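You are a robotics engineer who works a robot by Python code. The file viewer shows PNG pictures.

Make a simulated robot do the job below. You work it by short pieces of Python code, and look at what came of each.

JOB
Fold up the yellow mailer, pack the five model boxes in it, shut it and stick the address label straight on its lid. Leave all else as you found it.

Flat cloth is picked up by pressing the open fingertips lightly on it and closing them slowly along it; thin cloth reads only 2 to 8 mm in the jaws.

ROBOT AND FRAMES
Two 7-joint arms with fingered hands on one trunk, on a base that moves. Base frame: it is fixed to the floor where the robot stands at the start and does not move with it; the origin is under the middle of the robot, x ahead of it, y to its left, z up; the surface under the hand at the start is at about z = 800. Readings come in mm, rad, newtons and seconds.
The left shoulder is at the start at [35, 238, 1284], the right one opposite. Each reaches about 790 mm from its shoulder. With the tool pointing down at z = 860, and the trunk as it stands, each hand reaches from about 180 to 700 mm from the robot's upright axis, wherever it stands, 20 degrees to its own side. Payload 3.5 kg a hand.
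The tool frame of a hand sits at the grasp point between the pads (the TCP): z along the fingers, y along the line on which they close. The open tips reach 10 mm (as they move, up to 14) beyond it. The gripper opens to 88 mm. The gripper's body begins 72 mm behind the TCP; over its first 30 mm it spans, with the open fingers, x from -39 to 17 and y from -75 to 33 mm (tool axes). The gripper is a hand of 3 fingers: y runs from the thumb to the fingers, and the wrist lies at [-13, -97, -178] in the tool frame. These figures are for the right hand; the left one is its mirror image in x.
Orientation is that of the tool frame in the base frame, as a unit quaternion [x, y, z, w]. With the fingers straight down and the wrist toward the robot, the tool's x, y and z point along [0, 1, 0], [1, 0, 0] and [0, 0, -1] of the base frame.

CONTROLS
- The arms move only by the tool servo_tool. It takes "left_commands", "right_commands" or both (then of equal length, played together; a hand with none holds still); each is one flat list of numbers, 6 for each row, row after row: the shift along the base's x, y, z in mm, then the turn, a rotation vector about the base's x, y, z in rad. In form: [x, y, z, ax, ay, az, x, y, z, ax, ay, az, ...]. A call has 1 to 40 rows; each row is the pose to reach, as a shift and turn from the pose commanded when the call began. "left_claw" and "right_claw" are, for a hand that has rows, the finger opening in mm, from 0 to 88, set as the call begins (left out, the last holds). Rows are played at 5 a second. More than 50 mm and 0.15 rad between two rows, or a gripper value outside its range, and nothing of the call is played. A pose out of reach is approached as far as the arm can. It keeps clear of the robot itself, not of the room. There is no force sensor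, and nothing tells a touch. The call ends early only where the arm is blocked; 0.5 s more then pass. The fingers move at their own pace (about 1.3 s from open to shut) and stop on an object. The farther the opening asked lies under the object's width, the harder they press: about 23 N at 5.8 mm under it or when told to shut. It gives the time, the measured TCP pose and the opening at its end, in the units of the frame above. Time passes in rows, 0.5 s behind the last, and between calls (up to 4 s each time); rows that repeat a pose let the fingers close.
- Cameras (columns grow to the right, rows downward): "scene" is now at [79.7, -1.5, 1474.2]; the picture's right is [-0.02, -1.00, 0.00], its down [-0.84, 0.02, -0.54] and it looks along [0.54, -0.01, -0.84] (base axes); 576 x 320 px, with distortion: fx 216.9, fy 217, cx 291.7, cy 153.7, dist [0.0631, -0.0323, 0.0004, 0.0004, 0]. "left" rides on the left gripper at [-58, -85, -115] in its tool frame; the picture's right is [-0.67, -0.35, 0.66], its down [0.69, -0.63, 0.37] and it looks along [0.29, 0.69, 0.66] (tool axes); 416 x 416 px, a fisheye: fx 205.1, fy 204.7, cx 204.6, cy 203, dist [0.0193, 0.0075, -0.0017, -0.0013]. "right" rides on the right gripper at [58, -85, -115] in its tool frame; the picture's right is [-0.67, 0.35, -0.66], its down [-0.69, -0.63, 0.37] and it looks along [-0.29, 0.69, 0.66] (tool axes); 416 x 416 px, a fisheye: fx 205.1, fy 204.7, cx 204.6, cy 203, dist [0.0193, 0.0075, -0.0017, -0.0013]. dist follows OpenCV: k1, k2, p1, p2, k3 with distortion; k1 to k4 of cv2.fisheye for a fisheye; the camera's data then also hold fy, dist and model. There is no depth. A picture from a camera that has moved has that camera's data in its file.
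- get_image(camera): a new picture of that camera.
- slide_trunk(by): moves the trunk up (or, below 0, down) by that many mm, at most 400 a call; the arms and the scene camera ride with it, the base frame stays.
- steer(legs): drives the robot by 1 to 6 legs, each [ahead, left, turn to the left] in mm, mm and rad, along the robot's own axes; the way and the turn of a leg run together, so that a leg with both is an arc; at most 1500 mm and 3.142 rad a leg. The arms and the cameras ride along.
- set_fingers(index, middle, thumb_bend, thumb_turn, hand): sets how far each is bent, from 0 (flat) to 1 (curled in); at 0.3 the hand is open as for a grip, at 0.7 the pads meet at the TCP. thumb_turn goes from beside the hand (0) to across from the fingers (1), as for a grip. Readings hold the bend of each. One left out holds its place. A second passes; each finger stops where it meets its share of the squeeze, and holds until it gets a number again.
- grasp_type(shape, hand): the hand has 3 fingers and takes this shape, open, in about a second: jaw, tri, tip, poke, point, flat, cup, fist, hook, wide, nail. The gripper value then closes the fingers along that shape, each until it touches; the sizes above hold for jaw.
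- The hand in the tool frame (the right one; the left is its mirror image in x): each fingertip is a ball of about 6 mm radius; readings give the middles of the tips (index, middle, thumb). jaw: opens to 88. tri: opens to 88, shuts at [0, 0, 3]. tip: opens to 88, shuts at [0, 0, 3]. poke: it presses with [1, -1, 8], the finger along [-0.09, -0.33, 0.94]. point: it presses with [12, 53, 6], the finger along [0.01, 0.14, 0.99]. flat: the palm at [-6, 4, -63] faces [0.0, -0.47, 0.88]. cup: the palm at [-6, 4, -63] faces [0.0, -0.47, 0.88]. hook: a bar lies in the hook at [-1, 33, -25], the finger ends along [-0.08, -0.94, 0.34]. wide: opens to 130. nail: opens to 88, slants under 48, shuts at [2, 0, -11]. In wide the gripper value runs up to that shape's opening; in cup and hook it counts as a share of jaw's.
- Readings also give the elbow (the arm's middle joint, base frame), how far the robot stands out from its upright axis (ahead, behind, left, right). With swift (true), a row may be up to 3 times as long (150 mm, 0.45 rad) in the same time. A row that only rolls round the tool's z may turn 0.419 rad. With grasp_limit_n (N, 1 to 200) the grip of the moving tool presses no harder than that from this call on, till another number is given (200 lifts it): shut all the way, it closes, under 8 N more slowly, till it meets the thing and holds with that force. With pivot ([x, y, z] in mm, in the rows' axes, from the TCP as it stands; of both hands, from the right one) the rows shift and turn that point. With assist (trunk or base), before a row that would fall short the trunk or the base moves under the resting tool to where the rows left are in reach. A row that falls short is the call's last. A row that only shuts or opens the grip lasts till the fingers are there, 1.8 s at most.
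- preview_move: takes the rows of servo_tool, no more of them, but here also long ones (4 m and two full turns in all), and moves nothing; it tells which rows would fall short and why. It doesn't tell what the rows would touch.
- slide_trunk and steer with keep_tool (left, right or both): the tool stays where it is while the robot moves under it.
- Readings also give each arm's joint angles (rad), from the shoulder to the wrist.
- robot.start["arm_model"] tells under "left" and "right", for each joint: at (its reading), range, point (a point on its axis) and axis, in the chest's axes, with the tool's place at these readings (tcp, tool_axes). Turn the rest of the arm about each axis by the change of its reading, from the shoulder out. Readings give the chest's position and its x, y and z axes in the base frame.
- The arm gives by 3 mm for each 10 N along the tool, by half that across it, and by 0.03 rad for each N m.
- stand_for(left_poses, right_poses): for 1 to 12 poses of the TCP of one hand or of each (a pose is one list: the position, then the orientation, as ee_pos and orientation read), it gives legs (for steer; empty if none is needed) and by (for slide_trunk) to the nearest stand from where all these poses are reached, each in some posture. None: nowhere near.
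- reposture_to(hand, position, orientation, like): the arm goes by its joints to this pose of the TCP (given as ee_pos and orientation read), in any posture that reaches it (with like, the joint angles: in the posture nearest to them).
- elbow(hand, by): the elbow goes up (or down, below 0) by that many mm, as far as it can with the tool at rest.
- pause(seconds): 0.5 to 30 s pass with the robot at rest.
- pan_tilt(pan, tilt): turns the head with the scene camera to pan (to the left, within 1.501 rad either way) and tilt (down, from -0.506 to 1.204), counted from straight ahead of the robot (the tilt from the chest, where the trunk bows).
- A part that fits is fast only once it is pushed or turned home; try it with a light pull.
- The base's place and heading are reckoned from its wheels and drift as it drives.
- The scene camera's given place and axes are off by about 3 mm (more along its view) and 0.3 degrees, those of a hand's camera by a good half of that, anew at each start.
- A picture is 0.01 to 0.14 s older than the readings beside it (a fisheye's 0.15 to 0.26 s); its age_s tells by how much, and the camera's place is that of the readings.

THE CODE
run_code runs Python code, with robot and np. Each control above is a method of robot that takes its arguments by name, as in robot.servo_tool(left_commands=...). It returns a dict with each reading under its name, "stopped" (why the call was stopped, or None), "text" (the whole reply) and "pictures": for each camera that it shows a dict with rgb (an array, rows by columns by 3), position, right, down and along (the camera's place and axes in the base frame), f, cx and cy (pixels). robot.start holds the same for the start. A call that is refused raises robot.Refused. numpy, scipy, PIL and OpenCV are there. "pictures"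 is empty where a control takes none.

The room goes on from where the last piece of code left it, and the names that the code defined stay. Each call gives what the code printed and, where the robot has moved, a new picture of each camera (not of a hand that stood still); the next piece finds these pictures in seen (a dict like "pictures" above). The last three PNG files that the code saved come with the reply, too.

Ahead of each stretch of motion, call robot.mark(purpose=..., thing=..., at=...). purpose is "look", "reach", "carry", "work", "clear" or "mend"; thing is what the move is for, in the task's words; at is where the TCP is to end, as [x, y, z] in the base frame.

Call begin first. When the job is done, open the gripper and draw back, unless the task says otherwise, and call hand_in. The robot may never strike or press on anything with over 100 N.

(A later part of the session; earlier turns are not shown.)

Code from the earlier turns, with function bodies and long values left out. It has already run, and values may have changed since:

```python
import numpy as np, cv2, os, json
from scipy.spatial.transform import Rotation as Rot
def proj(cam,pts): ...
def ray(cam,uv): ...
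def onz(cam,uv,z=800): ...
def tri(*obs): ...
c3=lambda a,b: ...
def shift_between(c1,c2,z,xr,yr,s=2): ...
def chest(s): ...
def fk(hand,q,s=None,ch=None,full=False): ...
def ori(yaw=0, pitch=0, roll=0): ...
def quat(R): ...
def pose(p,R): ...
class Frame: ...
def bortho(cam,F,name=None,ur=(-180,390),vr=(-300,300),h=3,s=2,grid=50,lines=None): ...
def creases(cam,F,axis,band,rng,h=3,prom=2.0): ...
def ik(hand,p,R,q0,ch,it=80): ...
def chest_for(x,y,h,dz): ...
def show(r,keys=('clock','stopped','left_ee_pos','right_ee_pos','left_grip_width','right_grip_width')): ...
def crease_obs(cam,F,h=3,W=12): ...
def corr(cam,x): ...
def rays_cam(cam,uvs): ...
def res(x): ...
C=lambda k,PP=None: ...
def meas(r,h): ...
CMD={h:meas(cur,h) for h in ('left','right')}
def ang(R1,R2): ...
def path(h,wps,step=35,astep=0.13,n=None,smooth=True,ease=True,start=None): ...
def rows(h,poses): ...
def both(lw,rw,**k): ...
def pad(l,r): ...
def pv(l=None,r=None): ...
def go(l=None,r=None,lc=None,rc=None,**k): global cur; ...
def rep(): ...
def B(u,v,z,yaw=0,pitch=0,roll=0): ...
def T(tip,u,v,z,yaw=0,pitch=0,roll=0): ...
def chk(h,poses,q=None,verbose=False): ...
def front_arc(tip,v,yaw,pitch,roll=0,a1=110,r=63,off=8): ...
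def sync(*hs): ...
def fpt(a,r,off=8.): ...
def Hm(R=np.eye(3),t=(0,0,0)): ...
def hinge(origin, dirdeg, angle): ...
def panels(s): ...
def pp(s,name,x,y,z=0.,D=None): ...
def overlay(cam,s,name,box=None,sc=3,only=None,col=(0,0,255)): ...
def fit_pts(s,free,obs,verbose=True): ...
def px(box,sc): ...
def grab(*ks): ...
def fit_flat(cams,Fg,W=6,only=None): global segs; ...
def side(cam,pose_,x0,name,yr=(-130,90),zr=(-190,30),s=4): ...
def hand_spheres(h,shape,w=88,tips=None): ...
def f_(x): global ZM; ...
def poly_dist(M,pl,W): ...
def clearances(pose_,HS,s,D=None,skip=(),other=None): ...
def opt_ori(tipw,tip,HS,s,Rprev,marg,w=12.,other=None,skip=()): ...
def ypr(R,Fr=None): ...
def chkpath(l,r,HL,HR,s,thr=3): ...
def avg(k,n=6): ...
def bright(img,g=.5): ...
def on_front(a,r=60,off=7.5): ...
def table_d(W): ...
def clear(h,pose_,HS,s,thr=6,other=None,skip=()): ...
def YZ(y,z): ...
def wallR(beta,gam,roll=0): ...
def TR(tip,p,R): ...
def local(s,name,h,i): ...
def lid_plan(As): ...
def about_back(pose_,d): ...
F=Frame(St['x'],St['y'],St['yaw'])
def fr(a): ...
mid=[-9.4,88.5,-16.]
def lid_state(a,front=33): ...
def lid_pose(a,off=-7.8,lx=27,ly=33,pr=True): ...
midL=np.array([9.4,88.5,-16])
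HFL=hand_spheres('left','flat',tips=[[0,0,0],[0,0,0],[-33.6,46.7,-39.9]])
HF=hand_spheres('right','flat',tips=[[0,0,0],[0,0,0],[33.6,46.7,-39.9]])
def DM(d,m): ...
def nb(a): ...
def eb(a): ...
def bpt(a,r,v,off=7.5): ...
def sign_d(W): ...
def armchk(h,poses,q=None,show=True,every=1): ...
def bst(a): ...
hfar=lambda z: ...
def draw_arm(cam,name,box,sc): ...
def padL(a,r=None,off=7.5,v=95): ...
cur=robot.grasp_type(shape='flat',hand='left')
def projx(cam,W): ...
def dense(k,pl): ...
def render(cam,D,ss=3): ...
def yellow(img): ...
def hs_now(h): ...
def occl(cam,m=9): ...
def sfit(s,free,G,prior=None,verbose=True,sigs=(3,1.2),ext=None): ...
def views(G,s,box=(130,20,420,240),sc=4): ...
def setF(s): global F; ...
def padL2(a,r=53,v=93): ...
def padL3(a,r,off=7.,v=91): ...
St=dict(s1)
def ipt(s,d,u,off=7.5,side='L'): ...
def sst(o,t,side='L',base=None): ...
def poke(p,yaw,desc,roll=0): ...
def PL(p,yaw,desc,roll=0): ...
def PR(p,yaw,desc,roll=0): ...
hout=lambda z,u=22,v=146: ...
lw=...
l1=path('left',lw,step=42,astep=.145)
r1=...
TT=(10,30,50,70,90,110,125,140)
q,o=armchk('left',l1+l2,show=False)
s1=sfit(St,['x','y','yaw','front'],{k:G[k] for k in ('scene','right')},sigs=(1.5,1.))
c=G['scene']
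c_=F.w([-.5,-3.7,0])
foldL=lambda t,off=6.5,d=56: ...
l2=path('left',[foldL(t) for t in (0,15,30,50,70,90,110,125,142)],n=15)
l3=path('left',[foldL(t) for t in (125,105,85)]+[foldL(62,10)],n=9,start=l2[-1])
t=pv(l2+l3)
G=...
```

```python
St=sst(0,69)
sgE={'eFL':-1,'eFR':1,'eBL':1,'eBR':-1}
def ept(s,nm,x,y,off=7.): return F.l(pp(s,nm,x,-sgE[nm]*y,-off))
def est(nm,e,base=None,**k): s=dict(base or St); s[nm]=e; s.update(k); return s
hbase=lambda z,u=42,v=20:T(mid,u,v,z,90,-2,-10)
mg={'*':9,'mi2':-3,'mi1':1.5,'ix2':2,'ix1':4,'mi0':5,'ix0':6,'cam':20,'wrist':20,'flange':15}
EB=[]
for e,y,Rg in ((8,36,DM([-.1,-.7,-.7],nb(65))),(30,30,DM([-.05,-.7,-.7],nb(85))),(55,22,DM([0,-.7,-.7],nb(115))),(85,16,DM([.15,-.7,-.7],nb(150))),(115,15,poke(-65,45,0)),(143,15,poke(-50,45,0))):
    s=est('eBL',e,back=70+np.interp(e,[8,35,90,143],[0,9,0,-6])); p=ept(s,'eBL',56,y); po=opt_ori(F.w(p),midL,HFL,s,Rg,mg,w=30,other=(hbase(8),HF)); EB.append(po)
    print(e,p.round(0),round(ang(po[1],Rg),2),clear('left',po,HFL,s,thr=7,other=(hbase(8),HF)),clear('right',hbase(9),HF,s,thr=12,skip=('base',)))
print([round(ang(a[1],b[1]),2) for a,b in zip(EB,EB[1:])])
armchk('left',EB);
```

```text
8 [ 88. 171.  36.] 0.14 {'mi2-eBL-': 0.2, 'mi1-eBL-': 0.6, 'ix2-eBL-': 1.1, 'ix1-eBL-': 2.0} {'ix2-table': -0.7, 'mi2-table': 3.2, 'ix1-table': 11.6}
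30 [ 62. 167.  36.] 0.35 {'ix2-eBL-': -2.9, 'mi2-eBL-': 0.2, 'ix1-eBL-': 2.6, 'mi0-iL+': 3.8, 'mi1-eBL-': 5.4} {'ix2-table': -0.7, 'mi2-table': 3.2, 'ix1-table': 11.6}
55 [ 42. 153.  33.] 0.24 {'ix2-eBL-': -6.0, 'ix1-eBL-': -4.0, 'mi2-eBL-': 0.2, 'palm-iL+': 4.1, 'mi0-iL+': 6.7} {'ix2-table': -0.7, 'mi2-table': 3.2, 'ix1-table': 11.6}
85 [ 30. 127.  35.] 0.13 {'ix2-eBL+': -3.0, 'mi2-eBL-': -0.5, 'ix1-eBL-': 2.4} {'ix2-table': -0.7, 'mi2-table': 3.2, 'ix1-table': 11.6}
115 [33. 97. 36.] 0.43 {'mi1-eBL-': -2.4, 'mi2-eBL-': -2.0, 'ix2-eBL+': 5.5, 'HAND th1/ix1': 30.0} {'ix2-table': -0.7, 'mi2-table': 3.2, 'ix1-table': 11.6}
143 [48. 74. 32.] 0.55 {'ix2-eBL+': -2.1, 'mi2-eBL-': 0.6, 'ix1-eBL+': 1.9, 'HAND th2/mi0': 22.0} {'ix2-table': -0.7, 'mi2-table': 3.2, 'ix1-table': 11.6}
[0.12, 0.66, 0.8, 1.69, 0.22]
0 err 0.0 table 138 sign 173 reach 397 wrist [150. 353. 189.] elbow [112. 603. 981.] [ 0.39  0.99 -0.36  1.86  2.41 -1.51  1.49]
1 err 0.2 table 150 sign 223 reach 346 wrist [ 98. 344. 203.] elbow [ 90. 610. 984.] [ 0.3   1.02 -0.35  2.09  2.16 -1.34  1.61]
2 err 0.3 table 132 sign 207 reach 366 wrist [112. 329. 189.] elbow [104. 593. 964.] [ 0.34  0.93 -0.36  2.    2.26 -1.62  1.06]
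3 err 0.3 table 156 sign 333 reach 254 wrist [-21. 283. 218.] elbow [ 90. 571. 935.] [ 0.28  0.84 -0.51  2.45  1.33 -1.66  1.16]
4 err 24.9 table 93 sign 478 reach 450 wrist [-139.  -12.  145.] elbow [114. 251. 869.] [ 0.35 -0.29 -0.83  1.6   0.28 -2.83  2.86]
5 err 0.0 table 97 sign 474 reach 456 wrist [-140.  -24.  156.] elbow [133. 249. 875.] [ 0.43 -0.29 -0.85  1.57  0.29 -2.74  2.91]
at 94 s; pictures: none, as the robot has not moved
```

```python
ixL=np.array([-9.9,79.5,-19.5]); TIPS={'left':[ixL,np.array([9.,89.2,-15.9])],'right':[ixL*[-1,1,1],np.array([-9.,89.2,-15.9])]}
def flat_model(h):
    Pn,Rd,Nm=hand_spheres(h,'flat',tips=[[0,0,0],[0,0,0],[33.6*(1 if h=='right' else -1),46.7,-39.9]]); Pn=Pn.copy(); sg=1 if h=='right' else -1
    for n,a,b in (('ix1',(12,52,-44),(11,67,-31)),('ix2',(11,67,-31),(9.9,79.5,-19.5)),('mi2',(-10,73,-29),(-9,89.2,-15.9))):
        i=np.where(Nm==n)[0]; Pn[i]=(np.array(a)+(np.array(b)-a)*np.linspace(0,1,len(i))[:,None])*[sg,1,1]
    return Pn,Rd,Nm
HFL=flat_model('left'); HF=flat_model('right')
def touch(h,R,s,nm,x,yl,off=7.,side=-1):
    """pose with the leading flat fingertip at panel point (x,yl), off from the mid-plane"""
    M=panels(s)[nm][0]; n=M[:3,2]*side; d=np.array([(R@t)@n for t in TIPS[h]]); w=np.exp(-(d-d.min())/3.); w/=w.sum()
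    tip=sum(a*t for a,t in zip(w,TIPS[h])); p=(M@[x,yl,0,1])[:3]-R@tip
    return (p+n*(off-min((p+R@t-M[:3,3])@n for t in TIPS[h])),R)
def earL(nm,e,y,yaw,desc,wall=0,x=56,off=7.,h='left'):
    k='back' if nm[1]=='B' else 'front'; s=est(nm,e); s[k]+=wall
    return touch(h,poke(0,yaw,desc),s,nm,x,-sgE[nm]*y,off),s
EB=[earL('eBL',*a) for a in ((8,36,-92,52,0),(30,32,-92,52,8),(55,25,-92,50,6),(85,17,-90,48,0),(115,15,-85,45,-3),(143,16,-80,43,-6))]
for po,s in EB: print(s['eBL'],[F.l(po[0]+po[1]@t).round(0) for t in TIPS['left']],clear('left',po,HFL,s,thr=8,other=(hbase(8),HF)))
armchk('left',[e[0] for e in EB]);
```

```text
8 [array([ 88., 171.,  36.]), array([107., 162.,  30.])] {'ix1-eBL-': -7.0, 'ix2-eBL-': -4.8, 'ix0-eBL+': -0.2, 'th1-iL+': 2.1, 'th2-iL+': 5.3}
30 [array([ 62., 167.,  37.]), array([ 80., 158.,  31.])] {'ix2-eBL-': -0.5, 'ix1-eBL-': -0.2, 'ix0-eBL-': 1.6, 'th1-iL+': 5.2}
55 [array([ 38., 155.,  37.]), array([ 57., 146.,  31.])] {'ix2-eBL-': -0.5, 'mi2-eBL-': 3.0, 'ix1-eBL-': 4.0}
85 [array([ 13., 135.,  41.]), array([ 32., 126.,  36.])] {'mi2-eBL-': -0.5, 'ix2-eBL-': 6.7}
115 [array([ 14., 105.,  41.]), array([33., 97., 36.])] {'mi2-eBL-': -0.5}
143 [array([28., 80., 38.]), array([48., 74., 33.])] {'mi2-eBL-': -0.5}
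0 err 0.0 table 144 sign 200 reach 357 wrist [115. 299. 234.] elbow [137. 578. 959.] [ 0.45  0.86 -0.32  2.04  1.76 -1.89  0.14]
1 err 0.0 table 148 sign 225 reach 334 wrist [ 89. 295. 236.] elbow [129. 579. 957.] [ 0.42  0.87 -0.34  2.14  1.74 -1.89  0.22]
2 err 0.0 table 145 sign 248 reach 316 wrist [ 66. 290. 231.] elbow [119. 574. 947.] [ 0.38  0.84 -0.35  2.21  1.69 -1.87  0.25]
3 err 0.0 table 142 sign 275 reach 295 wrist [ 36. 278. 231.] elbow [117. 564. 935.] [ 0.37  0.8  -0.4   2.29  1.61 -1.86  0.36]
4 err 0.0 table 130 sign 286 reach 295 wrist [ 23. 258. 223.] elbow [121. 543. 917.] [ 0.37  0.71 -0.44  2.29  1.48 -1.83  0.45]
5 err 0.0 table 117 sign 283 reach 307 wrist [ 23. 240. 214.] elbow [128. 522. 904.] [ 0.39  0.63 -0.46  2.24  1.37 -1.81  0.5 ]
at 94 s; pictures: none, as the robot has not moved
```

```python
EB=[earL('eBL',*a) for a in ((8,36,-108,50,0),(30,32,-102,51,8),(55,25,-95,50,6),(85,17,-90,48,0),(115,15,-85,45,-3),(145,16,-80,43,-6))]
for po,s in EB[:3]: print(s['eBL'],clear('left',po,HFL,s,thr=8))
pre=earL('eBL',8,36,-108,50,0,off=22)[0]
def shift(po,d): return (po[0]+F.R@np.array(d,float),po[1])
l3=path('left',[foldL(t) for t in (125,105,85)]+[foldL(66,9)],n=8)
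l4=path('left',[PL([-15,250,75],-88,14),PL([55,235,105],-98,34),shift(pre,[8,34,42]),pre],start=l3[-1],step=38)
r4=path('right',[hout(22,22,146),hbase(28,40,45),hbase(13),hbase(4),hbase(-3)],n=len(l4)-1)
l=l3+l4; r=[CMD['right']]*len(l3)+r4; print(len(l))
chkpath(l4,r4,HFL,HF,St,thr=6); q,o=armchk('left',l+[e[0] for e in EB],show=False); print(o.min(0),o.max(0))
t=pv(l+[e[0] for e in EB],r)
if 'short' not in t:
    robot.mark(purpose='reach',thing='back-left ear of the yellow mailer',at=[float(x) for x in l[-1][0]])
    go(l,r)
    G=grab(); s1=sfit(St,['x','y','yaw','front','back','lid','iL','eBL'],G,sigs=(1.5,1.)); views(G,s1,box=(130,40,420,280))
```

```text
8 {'ix1-eBL-': -3.6, 'ix2-eBL-': -2.2, 'ix0-eBL-': 1.1, 'th1-iL+': 5.1, 'th2-iL+': 5.5}
30 {'ix2-eBL-': -0.5, 'ix1-eBL-': 1.3, 'th1-iL+': 2.9, 'ix0-eBL-': 4.2, 'th2-iL+': 6.3}
55 {'ix2-eBL-': -0.5, 'mi2-eBL-': 2.0, 'ix1-eBL-': 4.3}
18
  row 1 L {} R {'mi2-oL+': 1.4, 'ix2-oL+': 2.0, 'mi2-table': 4.4, 'ix2-table': 5.0}
  row 8 L {} R {'mi2-base+': -1.1, 'ix2-base+': -0.5, 'mi2-table': 1.9, 'ix2-table': 2.5}
  row 9 L {} R {'mi2-table': -9.2, 'ix2-table': -8.6, 'ix2-base-': -6.0, 'mi2-base+': -6.0, 'ix1-base+': -1.0, 'mi1-base+': 0.6, 'ix1-table': 2.0, 'mi1-table': 3.6, 'th2-base+': 5.5}
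  row 10 L {} R {'mi2-table': -9.2, 'ix2-table': -8.6, 'ix2-base-': -6.0, 'mi2-base+': -6.0, 'ix1-base+': -1.0, 'mi1-base+': 0.6, 'ix1-table': 2.0, 'mi1-table': 3.6, 'th2-base+': 5.5}
[1.01845495e-03 8.55447734e+01 1.45178094e+02 2.92853980e+02] [2.76921807e-01 1.98000954e+02 3.87187170e+02 4.05077579e+02]
preview: every row is in reach
left fingertips at the last pose, as now bent (base frame): [[402.0, 197.0, 837.0], [423.0, 201.0, 834.0], [364.0, 207.0, 860.0]]
right fingertips at the last pose, as now bent (base frame): [[422.0, 137.0, 801.0], [437.0, 156.0, 799.0], [416.0, 96.0, 814.0]]
left t 98.5 tcp [136.3 247.2  28.3] err [-0.6 -0.9 -1.3] rot [ 0.003 -0.003  0.002] w 0.0 tips [[101.2, 170.5, 30.0], [117.2, 158.5, 23.0], [86.6, 205.0, 56.1]] elbow [167.2, 587.8, 981.4]
right t 98.5 tcp [ 35.7 -67.7 -13.9] err [0.7 1.3 3.4] rot [0.029 0.001 0.   ] w 0.0 tips [[23.2, 14.9, 6.7], [42.2, 24.2, 7.2], [-4.1, -20.6, 19.3]] elbow [313.7, -241.0, 971.8]
{'x': 414.1, 'y': 112.0, 'yaw': 28.8, 'front': 56.9, 'back': 70.1, 'lid': 13.1, 'iL': 29.5, 'eBL': 2.1} cost 1380.3
at 99 s; pictures: scene, right, left, s.png, l.png, r.png
```

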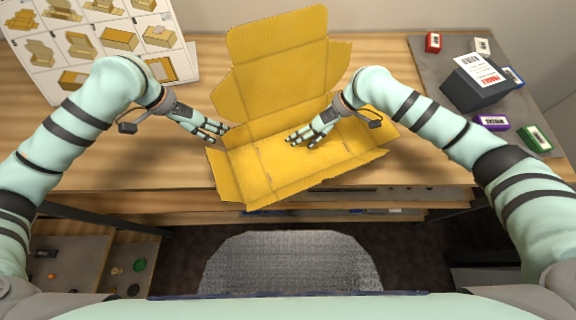

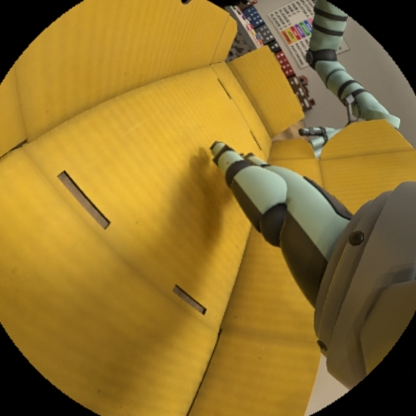

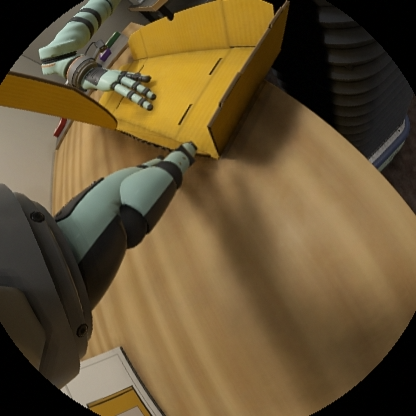

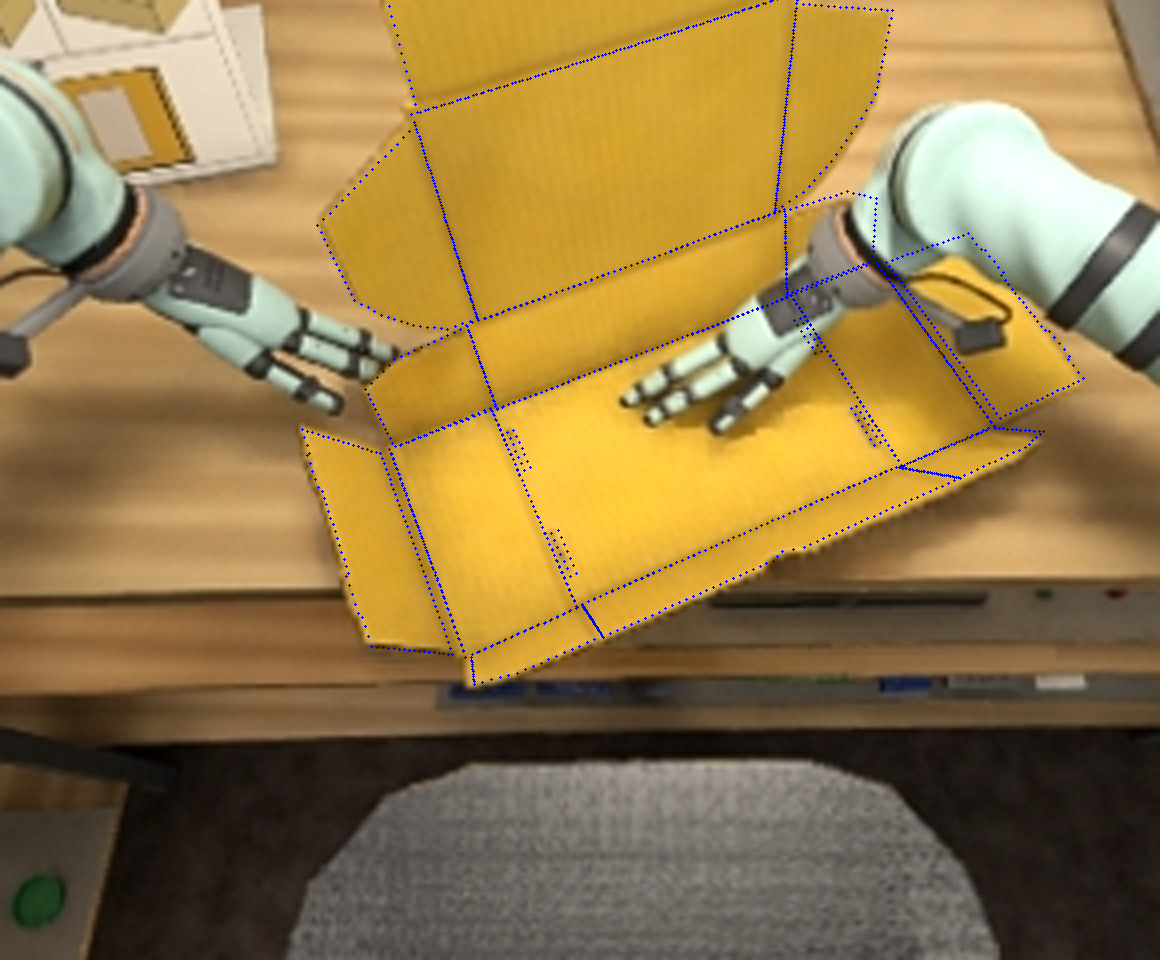

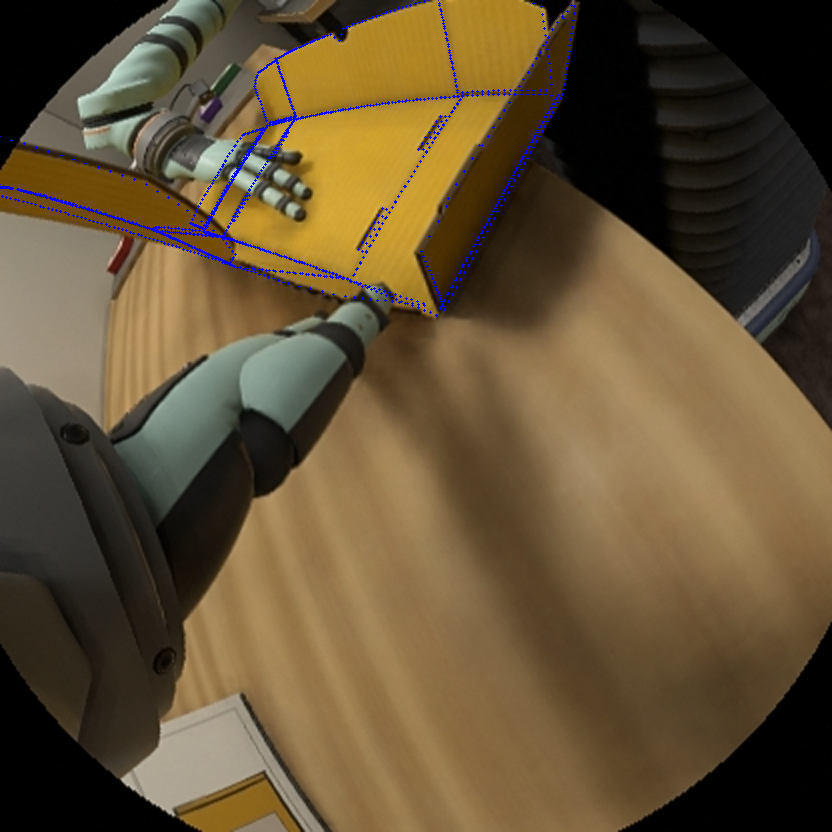

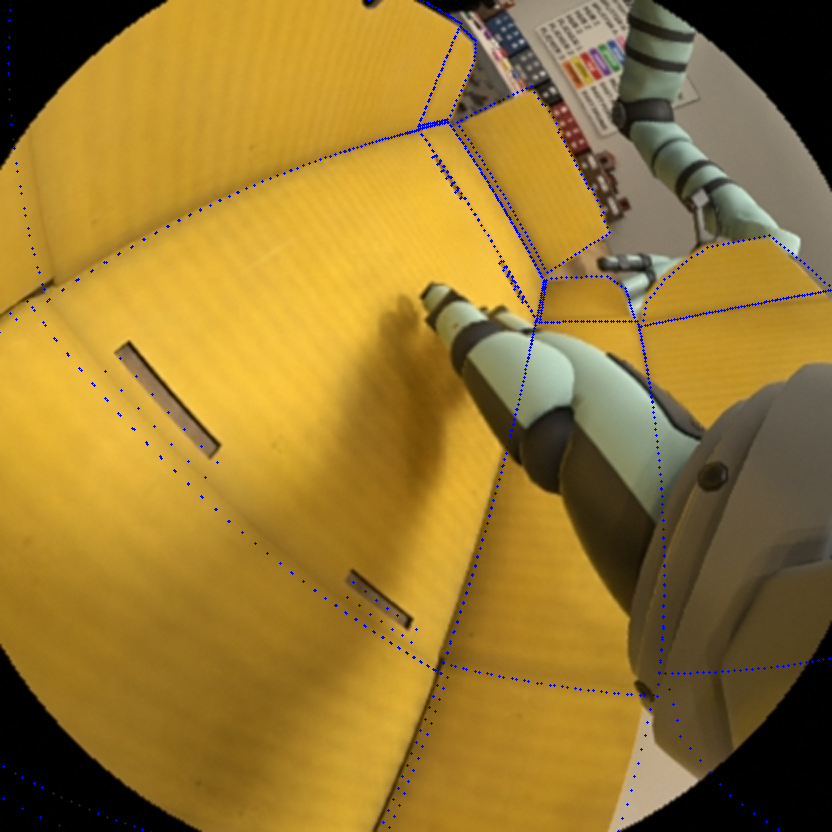

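```python
c=G['right']; print([F.l(onz(c,px((0,0),2)(*uv),801.5)).round(1).tolist() for uv in ((122,347),(216,451),(349,576),(409,624))])
St=sst(0,64); St.update(front=57.5,eBL=5)
l5=path('left',[e[0] for e in EB[:-1]]+[earL('eBL',141,16,-80,43,-6)[0]],n=13)
robot.mark(purpose='work',thing='back-left ear of the yellow mailer',at=[float(x) for x in l5[-1][0]])
go(l5); G=grab(); s1=est('eBL',138,back=66); views(G,s1,box=(130,40,420,280))
```

```text
[[-55.0, -113.5, 1.5], [-23.7, -113.0, 1.5], [25.8, -113.1, 1.5], [55.7, -113.2, 1.5]]
left t 101.6 tcp [ 22.5 161.3  26.3] err [-0.1 -1.8 -1.1] rot [0.008 0.004 0.005] w 0.0 tips [[27.7, 77.9, 37.9], [47.0, 73.0, 33.1], [-1.8, 104.2, 60.6]] elbow [145.1, 549.8, 927.7]
right t 101.6 tcp [ 36.  -65.6 -13. ] err [1.  3.4 4.3] rot [ 0.039 -0.004 -0.003] w 80.7 tips [[23.8, 15.7, 6.4], [42.1, 24.4, 6.1], [-3.8, -18.7, 20.5]] elbow [313.4, -239.5, 969.8]
at 102 s; pictures: scene, right, left, s.png, l.png, r.png
```

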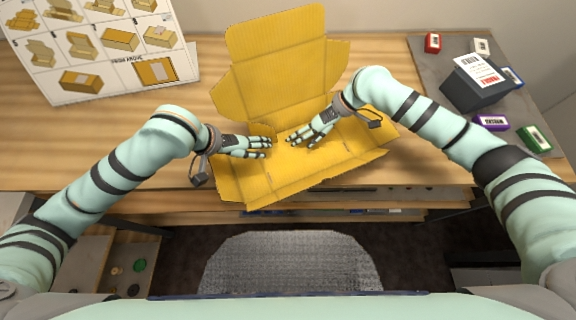

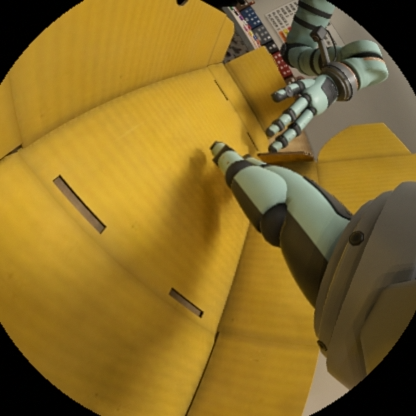

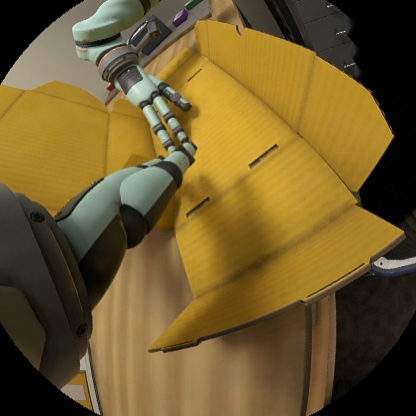

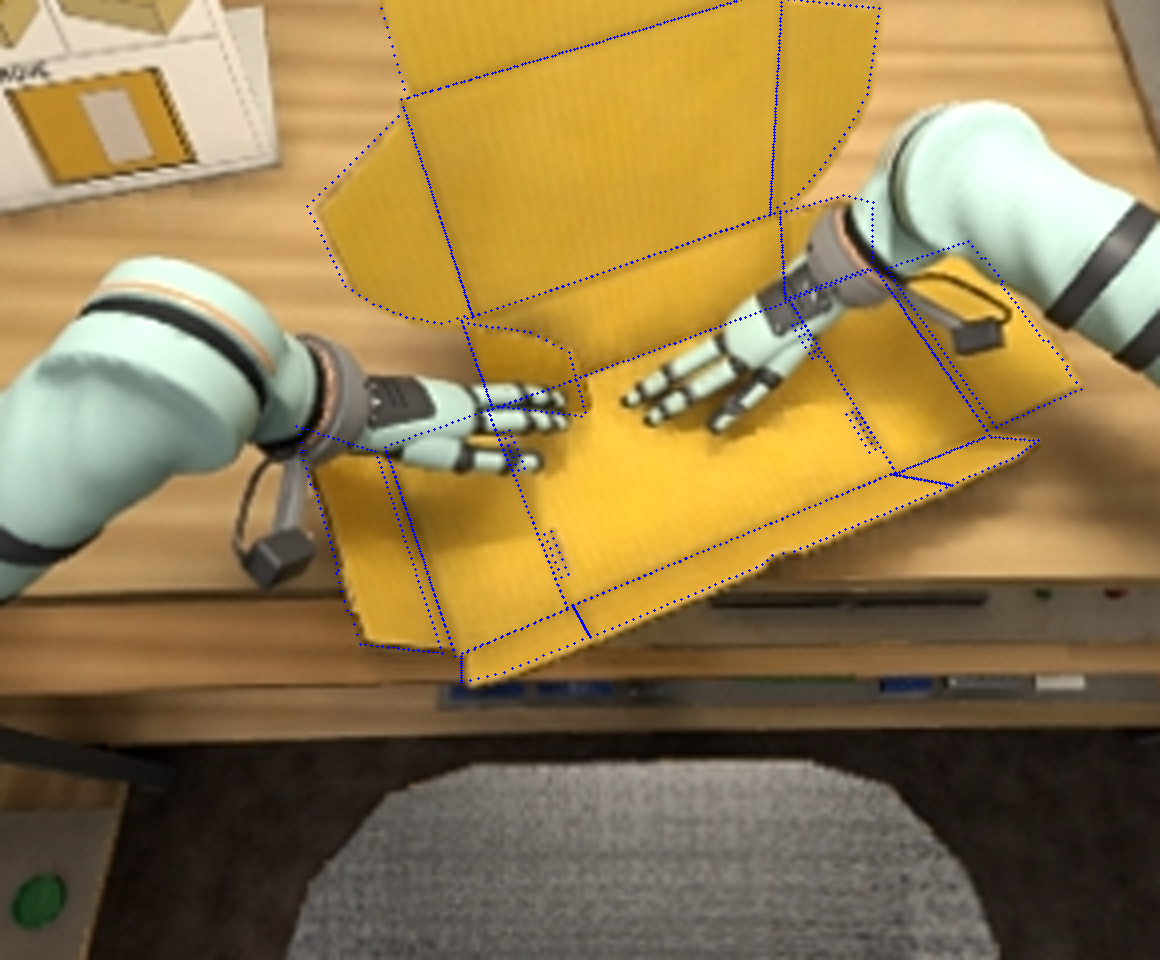

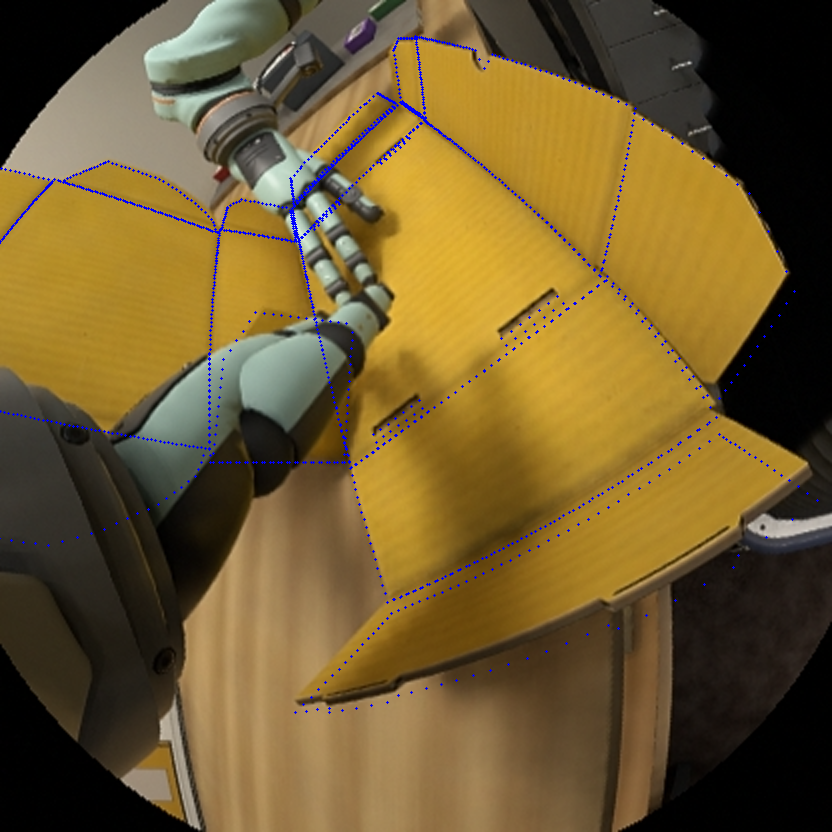

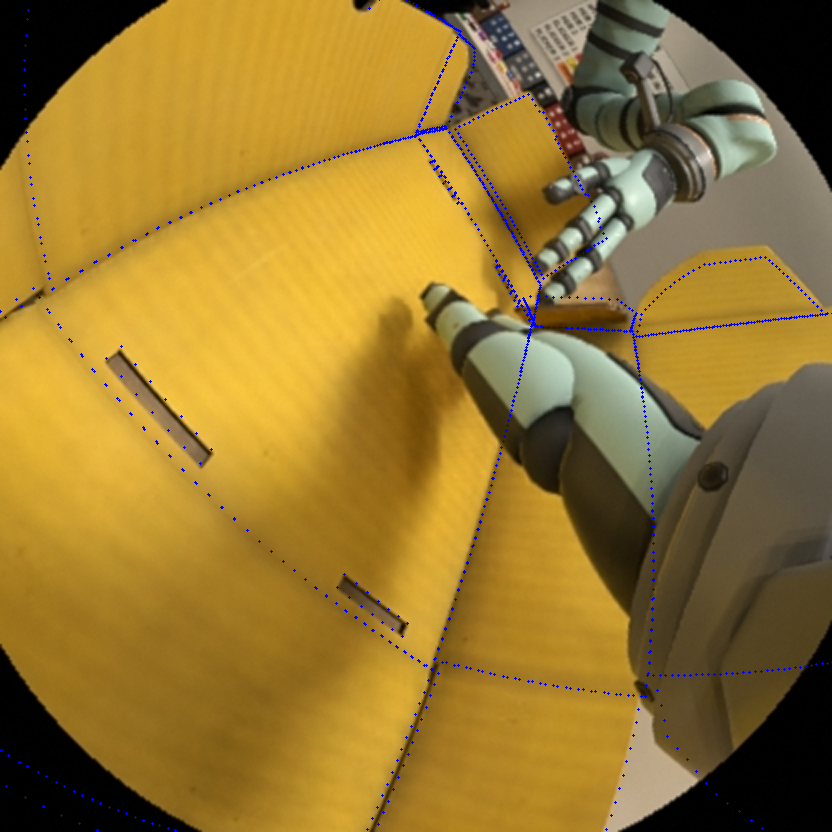

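```python
rel=[earL('eBL',115,15,-85,45,-2)[0],earL('eBL',88,17,-88,47,0)[0],earL('eBL',66,19,-90,48,0,off=11)[0]]
la=path('left',rel+[shift(rel[-1],[-6,32,55]),shift(rel[-1],[-25,40,85])],n=11)
Fold=F; Sn=dict(St,x=455.,y=112.,yaw=12.); setF(Sn)
lb=path('left',[PL([-105,135,122],-80,26),PL([-140,95,100],-75,12)],start=la[-1],n=9)
rb=path('right',[hbase(-3)],n=8)
l=la+lb; r=[CMD['right']]*len(la)+rb
q,o=armchk('left',l,show=False); print(o.min(0),o.max(0)); q,o=armchk('right',r,show=False); print(o.min(0),o.max(0))
def mix(i):
    f=np.clip((i-len(la)+1)/8.,0,1); return dict(St,eBL=70,**{k:St[k]+(Sn[k]-St[k])*f for k in('x','y','yaw')})
chkpath(l[6:],None,HFL,HF,lambda i:mix(i+6),thr=12)
t=pv(l,r)
if 'short' not in t:
    robot.mark(purpose='carry',thing='yellow mailer, back onto the table',at=[float(x) for x in r[-1][0]])
    go(l,r); St=dict(Sn,eBL=70)
    G=grab(); s1=sfit(St,['x','y','yaw','front','back','lid','iL','fL'],G,sigs=(4,1.5)); views(G,s1,box=(130,10,420,250))
else: F=Fold
```

```text
[1.34540886e-03 1.30907957e+02 2.60006829e+02 2.45007321e+02] [  7.85613268 240.08171697 381.52846012 301.94975122]
[2.76073940e-02 1.15219393e+02 4.43150925e+02 4.53226094e+02] [1.79047773e-01 1.15354858e+02 4.63651537e+02 4.53452570e+02]
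preview: left hand would fall short: row 18 (row 18: joint 4 at its end (1 is at the shoulder); short by 23.0 mm and 0.07 rad; another posture of the arm reaches the last pose; with assist the robot looks for a place from which the rows are in reach)
left fingertips at the last pose, as now bent (base frame): [[278.0, 174.0, 900.0], [298.0, 173.0, 900.0], [239.0, 198.0, 903.0]]
right fingertips at the last pose, as now bent (base frame): [[473.0, 130.0, 799.0], [491.0, 143.0, 798.0], [454.0, 92.0, 814.0]]
at 102 s; pictures: scene
```

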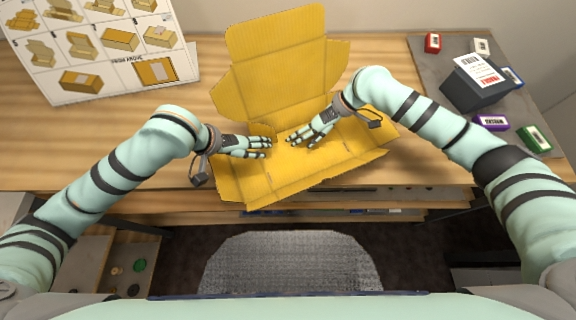

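```python
setF(Sn)
lb=path('left',[PL([-80,165,118],-86,17),PL([-130,120,98],-82,7)],start=la[-1],n=9)
l=la+lb
q,o=armchk('left',l,show=False); print(o.min(0),o.max(0))
chkpath(l[6:],None,HFL,HF,lambda i:mix(i+6),thr=12)
t=pv(l,r)
if 'short' not in t:
    robot.mark(purpose='carry',thing='yellow mailer, back onto the table',at=[float(x) for x in r[-1][0]])
    go(l,r); St=dict(Sn,eBL=70)
    G=grab(); s1=sfit(St,['x','y','yaw','front','back','lid','iL','fL'],G,sigs=(4,1.5)); views(G,s1,box=(130,10,420,250))
else: F=Fold
```

```text
[2.01626689e-03 1.08587653e+02 2.60006829e+02 2.46324128e+02] [2.99508317e-01 2.40081717e+02 3.42681538e+02 3.04382802e+02]
preview: every row is in reach
left fingertips at the last pose, as now bent (base frame): [[282.0, 203.0, 897.0], [303.0, 200.0, 898.0], [247.0, 231.0, 897.0]]
right fingertips at the last pose, as now bent (base frame): [[473.0, 130.0, 799.0], [491.0, 143.0, 798.0], [454.0, 92.0, 814.0]]
left t 106.2 tcp [-148.3  186.1   38.2] err [ 0.5 -0.7 -1.8] rot [ 0.008 -0.001  0.001] w 0.0 tips [[-149.7, 125.0, 96.3], [-129.8, 118.8, 96.7], [-179.3, 159.8, 96.2]] elbow [-49.7, 501.1, 888.2]
right t 106.2 tcp [ 33.6 -64.9 -11. ] err [-1.3  4.1  6.3] rot [ 0.035 -0.007  0.014] w 0.2 tips [[21.2, 15.8, 7.2], [40.6, 23.9, 6.5], [-7.0, -18.5, 22.2]] elbow [302.7, -250.3, 970.6]
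{'x': 448.6, 'y': 104.0, 'yaw': 27.9, 'front': 58.1, 'back': 60.9, 'lid': 17.8, 'iL': 32.3, 'fL': 20.2} cost 811.1
at 106 s; pictures: scene, right, left, s.png, l.png, r.png
```

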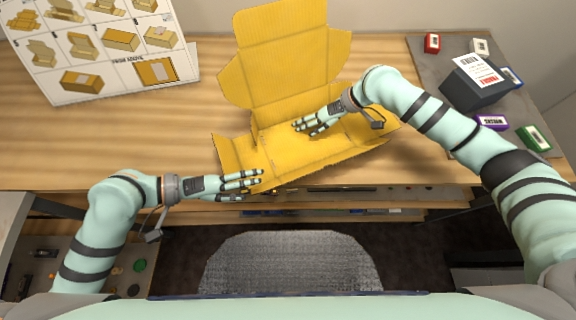

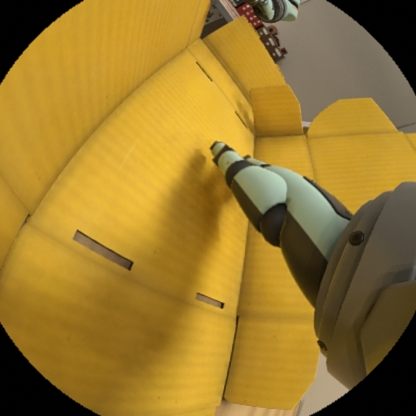

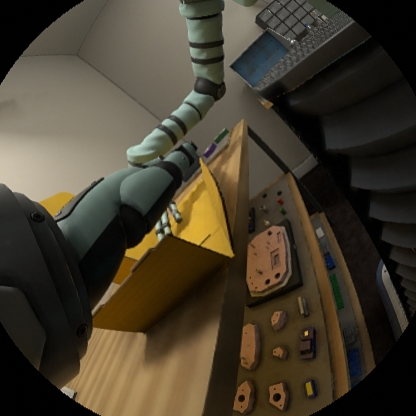

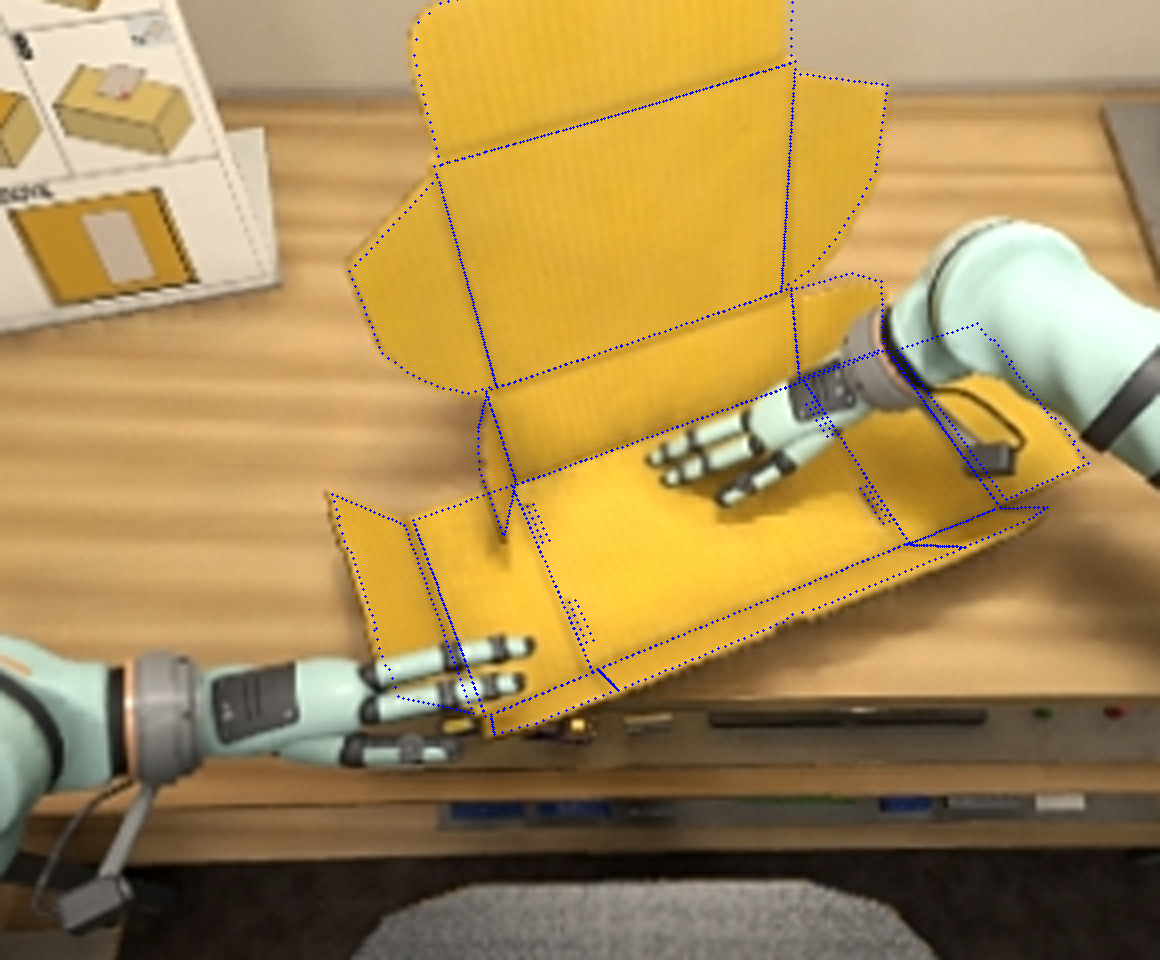

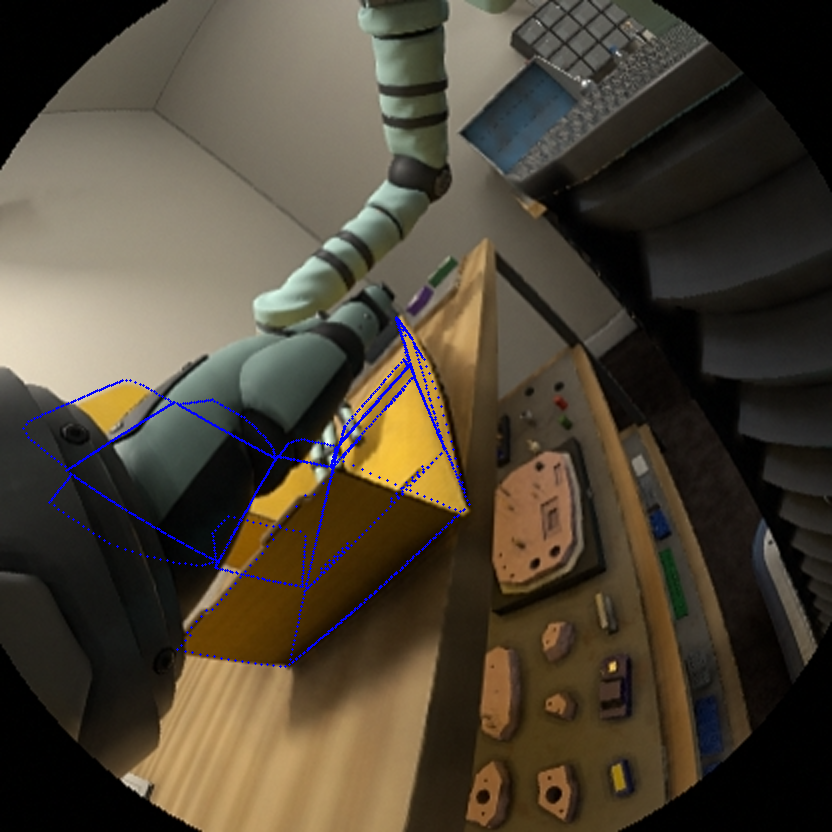

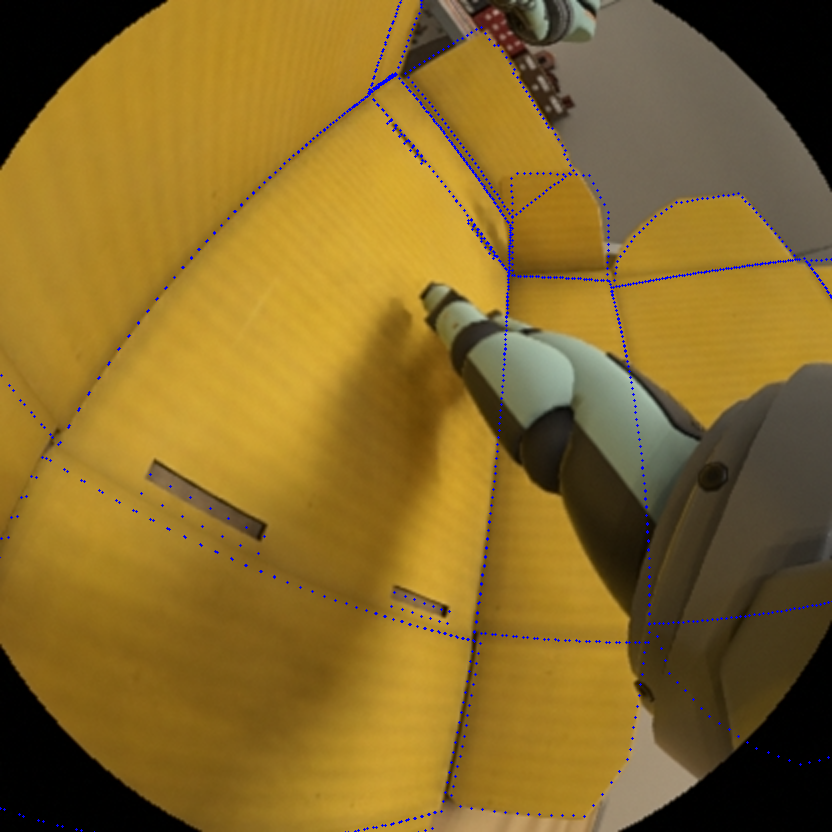

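```python
p2_=px((0,0),2); ps_=px((130,10),4)
obs=[(G['right'],p2_(151,467),'base',-56,-112.1,0),(G['right'],p2_(264,532),'base',-25,-112.1,0),(G['right'],p2_(393,592),'base',25,-112.1,0),(G['right'],p2_(447,611),'base',56,-112.1,0),
     (G['right'],p2_(617,275),'back',73,110,1.5),(G['right'],p2_(643,621),'back',73,-110,1.5),(G['right'],p2_(482,30),'iL',70.5,71.5,0),(G['left'],p2_(468,513),'sL',3,74,0),(G['left'],p2_(291,665),'sL',3,-74,0),(G['scene'],ps_(328,492),'iL',70.5,-71.5,0)]
s2=fit_pts(s1,['x','y','yaw','back','iL'],obs)
St=dict(s2,lid=83-70.,eBL=67); St['lid']=s1['back']+s1['lid']-St['back']; setF(St); rep(); print(St['lid'],ypr(CMD['right'][1]))
def earF(e,y,yaw,desc,roll,wall=0,x=56,off=7.):
    s=est('eFL',e); s['front']+=wall
    return touch('left',poke(0,yaw,desc,roll),s,'eFL',x,y,off),s
for roll in (-70,70): print(roll,F.R.T@poke(0,-80,10,roll)@np.array([-1,0,0.]))
```

```text
{'x': 446.7, 'y': 106.4, 'yaw': 27.8, 'back': 63.9, 'iL': 33.4} res px [1.6 0.8 1.3 0.9 3.4 5.  1.8 2.2 1.1 0.5]
left t 106.2 tcp [-82.2 220.5  38.2] err [ 0.3 -0.8 -1.8] rot [ 0.007 -0.003  0.001] w 0.0 tips [[-100.2, 162.1, 96.3], [-82.7, 150.7, 96.7], [-119.1, 203.6, 96.2]] elbow [-49.7, 501.1, 888.2]
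right t 106.2 tcp [ 24.6 -70.5 -11. ] err [-0.2  4.3  6.3] rot [ 0.032 -0.016  0.014] w 0.2 tips [[34.6, 10.5, 7.2], [55.5, 13.1, 6.5], [-1.8, -14.9, 22.2]] elbow [302.7, -250.3, 970.6]
14.816341378544308 [ 74.  -2. -10.]
-70 [-0.30848889 -0.22008808  0.92541658]
70 [-0.36515929  0.10130573 -0.92541658]
at 106 s; pictures: none, as the robot has not moved
```

```python
St.update(back=65,lid=14)
EF=[earF(*a) for a in ((0,46,-82,9,-45,0),(18,42,-74,9,-55,6),(38,34,-62,9,-65,9),(62,26,-52,9,-75,7),(90,21,-55,9,-80,2),(118,20,-63,9,-80,-2),(141,22,-70,9,-80,-4))]
for po,s in EF: print(s['eFL'],[F.l(po[0]+po[1]@t).round(0) for t in TIPS['left']],clear('left',po,HFL,s,thr=9,other=(CMD['right'],HF)))
pre=earF(0,46,-82,9,-45,0,off=20)[0]
l6=path('left',[PL([-122,170,84],-70,7,-15),shift(pre,[-6,4,10]),pre]); chkpath(l6,None,HFL,HF,St,thr=8)
l7=path('left',[e[0] for e in EF],start=pre,n=14)
q,o=armchk('left',l6+l7,every=2); pv(l6+l7)
```

```text
0 [array([-123.,  176.,   48.]), array([-106.,  170.,   35.])] {'mi1-eFL-': -1.0, 'mi2-eFL-': -0.7, 'ix2-eFL-': 6.9}
18 [array([-100.,  174.,   58.]), array([-85., 170.,  43.])] {'mi2-eFL-': -0.5, 'ix2-eFL-': 7.0, 'mi1-eFL-': 7.5}
38 [array([-75., 165.,  58.]), array([-62., 163.,  41.])] {'mi2-eFL-': -0.5, 'ix2-eFL-': 4.4, 'mi0-iL+': 4.7, 'mi1-iL+': 6.5}
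62 [array([-52., 148.,  56.]), array([-42., 147.,  37.])] {'mi2-eFL-': -0.5, 'ix2-eFL-': 0.9, 'mi0-iL+': 7.4}
90 [array([-45., 124.,  61.]), array([-36., 122.,  41.])] {'mi2-eFL-': -0.5, 'ix2-eFL-': 1.7}
118 [array([-51.,  98.,  64.]), array([-42.,  95.,  44.])] {'mi2-eFL-': -0.5, 'ix2-eFL-': 4.2}
141 [array([-64.,  80.,  61.]), array([-55.,  76.,  41.])] {'mi2-eFL-': -0.5, 'ix2-eFL-': 6.0, 'mi1-eFL-': 7.9}
  row 8 L {'mi2-eFL-': 6.5} R {}
0 err 0.0 table 115 sign 363 reach 273 wrist [-67. 393. 144.] elbow [-70. 490. 891.] [-0.27  0.5  -0.11  2.37  1.75 -1.3  -0.6 ]
2 err 10.1 table 142 sign 433 reach 254 wrist [-136.  401.  125.] elbow [-137.  327.  893.] [-0.56 -0.02  0.    2.45  1.69 -1.62 -0.6 ]
4 err 18.3 table 176 sign 489 reach 254 wrist [-193.  405.  106.] elbow [-161.  235.  941.] [-0.81 -0.29  0.    2.45  1.66 -1.62 -0.73]
6 err 0.0 table 168 sign 470 reach 247 wrist [-172.  410.  118.] elbow [-166.  290.  922.] [-0.72 -0.11 -0.    2.48  1.67 -1.66 -0.34]
8 err 0.0 table 132 sign 442 reach 282 wrist [-144.  415.   90.] elbow [-152.  336.  902.] [-0.61  0.02  0.01  2.34  1.82 -1.7  -0.11]
10 err 0.3 table 113 sign 423 reach 294 wrist [-125.  411.   84.] elbow [-135.  346.  890.] [-0.53  0.04  0.02  2.3   1.83 -1.7  -0.07]
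12 err 0.0 table 120 sign 430 reach 287 wrist [-132.  409.   88.] elbow [-138.  331.  893.] [-0.56 -0.    0.02  2.32  1.79 -1.64  0.05]
14 err 0.0 table 127 sign 443 reach 285 wrist [-146.  400.   86.] elbow [-141.  301.  900.] [-0.6  -0.1   0.01  2.33  1.73 -1.57  0.12]
16 err 0.0 table 132 sign 455 reach 284 wrist [-161.  384.   83.] elbow [-139.  262.  911.] [-0.65 -0.22 -0.02  2.33  1.63 -1.5   0.16]
18 err 0.0 table 132 sign 464 reach 290 wrist [-174.  360.   77.] elbow [-131.  222.  924.] [-0.7  -0.36 -0.07  2.31  1.55 -1.42  0.18]
20 err 0.0 table 107 sign 441 reach 300 wrist [-155.  328.   80.] elbow [-112.  228.  909.] [-0.61 -0.35 -0.14  2.27  1.47 -1.38  0.35]
22 err 0.0 table 82 sign 411 reach 312 wrist [-126.  314.   81.] elbow [-91. 260. 884.] [-0.46 -0.26 -0.15  2.22  1.51 -1.49  0.47]
23 err 0.0 table 76 sign 406 reach 316 wrist [-121.  310.   79.] elbow [-87. 267. 880.] [-0.44 -0.24 -0.16  2.21  1.53 -1.51  0.48]
preview: left hand would fall short: row 4, 5, 6 (row 4: joint 4 at its end (1 is at the shoulder); short by 17.0 mm and 0.122 rad; another posture of the arm reaches the last pose; with assist the robot looks for a place from which the rows are in reach)
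left fingertips at the last pose, as now bent (base frame): [[356.0, 147.0, 860.0], [363.0, 147.0, 841.0], [324.0, 164.0, 889.0]]
at 106 s; pictures: scene
```

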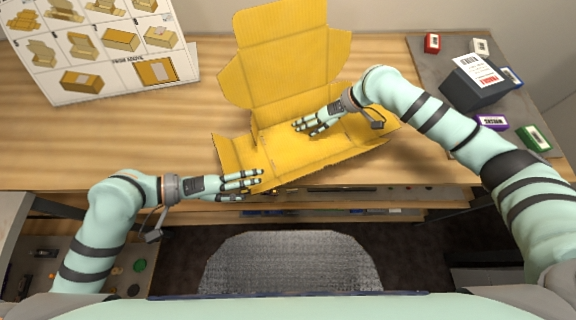

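```python
piv=F.w([45,12,0])
def turn(po,d,c=None):
    Rz=Rot.from_euler('z',d,degrees=True).as_matrix(); c=piv if c is None else c; return (c+Rz@(po[0]-c),Rz@po[1])
def turn_s(s,d):
    p=turn((np.array([s['x'],s['y'],800.]),np.eye(3)),d)[0]; return dict(s,x=p[0],y=p[1],yaw=s['yaw']+d)
tc=PL([-80,200,42],-92,8)
la=path('left',[PL([-92,200,92],-94,7),PL([-93,201,56],-92,8),PL([-86,200,43],-92,8),tc],ease=False)
lb=path('left',[turn(tc,-9),turn(tc,-18.5)],start=tc,n=7)
chkpath(la,None,HFL,HF,St,thr=6); l=la+lb
q,o=armchk('left',l,show=False); print(len(l),o.min(0),o.max(0))
t=pv(l)
if 'short' not in t:
    robot.mark(purpose='carry',thing='yellow mailer, turned square',at=[float(x) for x in l[-1][0]])
    go(l); Sn=turn_s(St,-18)
    G=grab(); s1=sfit(Sn,['x','y','yaw','front','iL'],G,sigs=(4,1.5)); print(Sn['x'],Sn['y']); views(G,s1,box=(130,10,420,250))
```

```text
row 4 L {'mi1-iL-': -1.3, 'mi2-iL-': 0.5} R {}
11 [1.59634642e-03 4.61382930e+01 2.32662701e+02 2.75620803e+02] [2.29306355e-02 1.23490324e+02 3.83044803e+02 4.07665566e+02]
preview: every row is in reach
left fingertips at the last pose, as now bent (base frame): [[308.0, 309.0, 842.0], [328.0, 302.0, 842.0], [279.0, 344.0, 842.0]]
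left t 108.9 tcp [  1.8 297.8 -16.7] err [ 0.  -0.8 -2. ] rot [-0.    -0.005  0.   ] w 0.0 tips [[-29.0, 244.2, 40.7], [-14.2, 229.6, 38.2], [-38.4, 288.8, 41.0]] elbow [14.5, 555.3, 912.2]
right t 108.9 tcp [ 26.8 -72.2 -11.9] err [2.  2.6 5.4] rot [ 0.031 -0.016 -0.006] w 0.2 tips [[36.5, 10.4, 7.6], [60.6, 10.6, 7.0], [1.5, -16.0, 21.3]] elbow [302.0, -251.2, 967.9]
{'x': 453.8, 'y': 118.4, 'yaw': 14.0, 'front': 55.7, 'iL': 21.5} cost 807.2
438.6448478265744 118.54181924141369
at 109 s; pictures: scene, left, s.png, l.png, r.png
```

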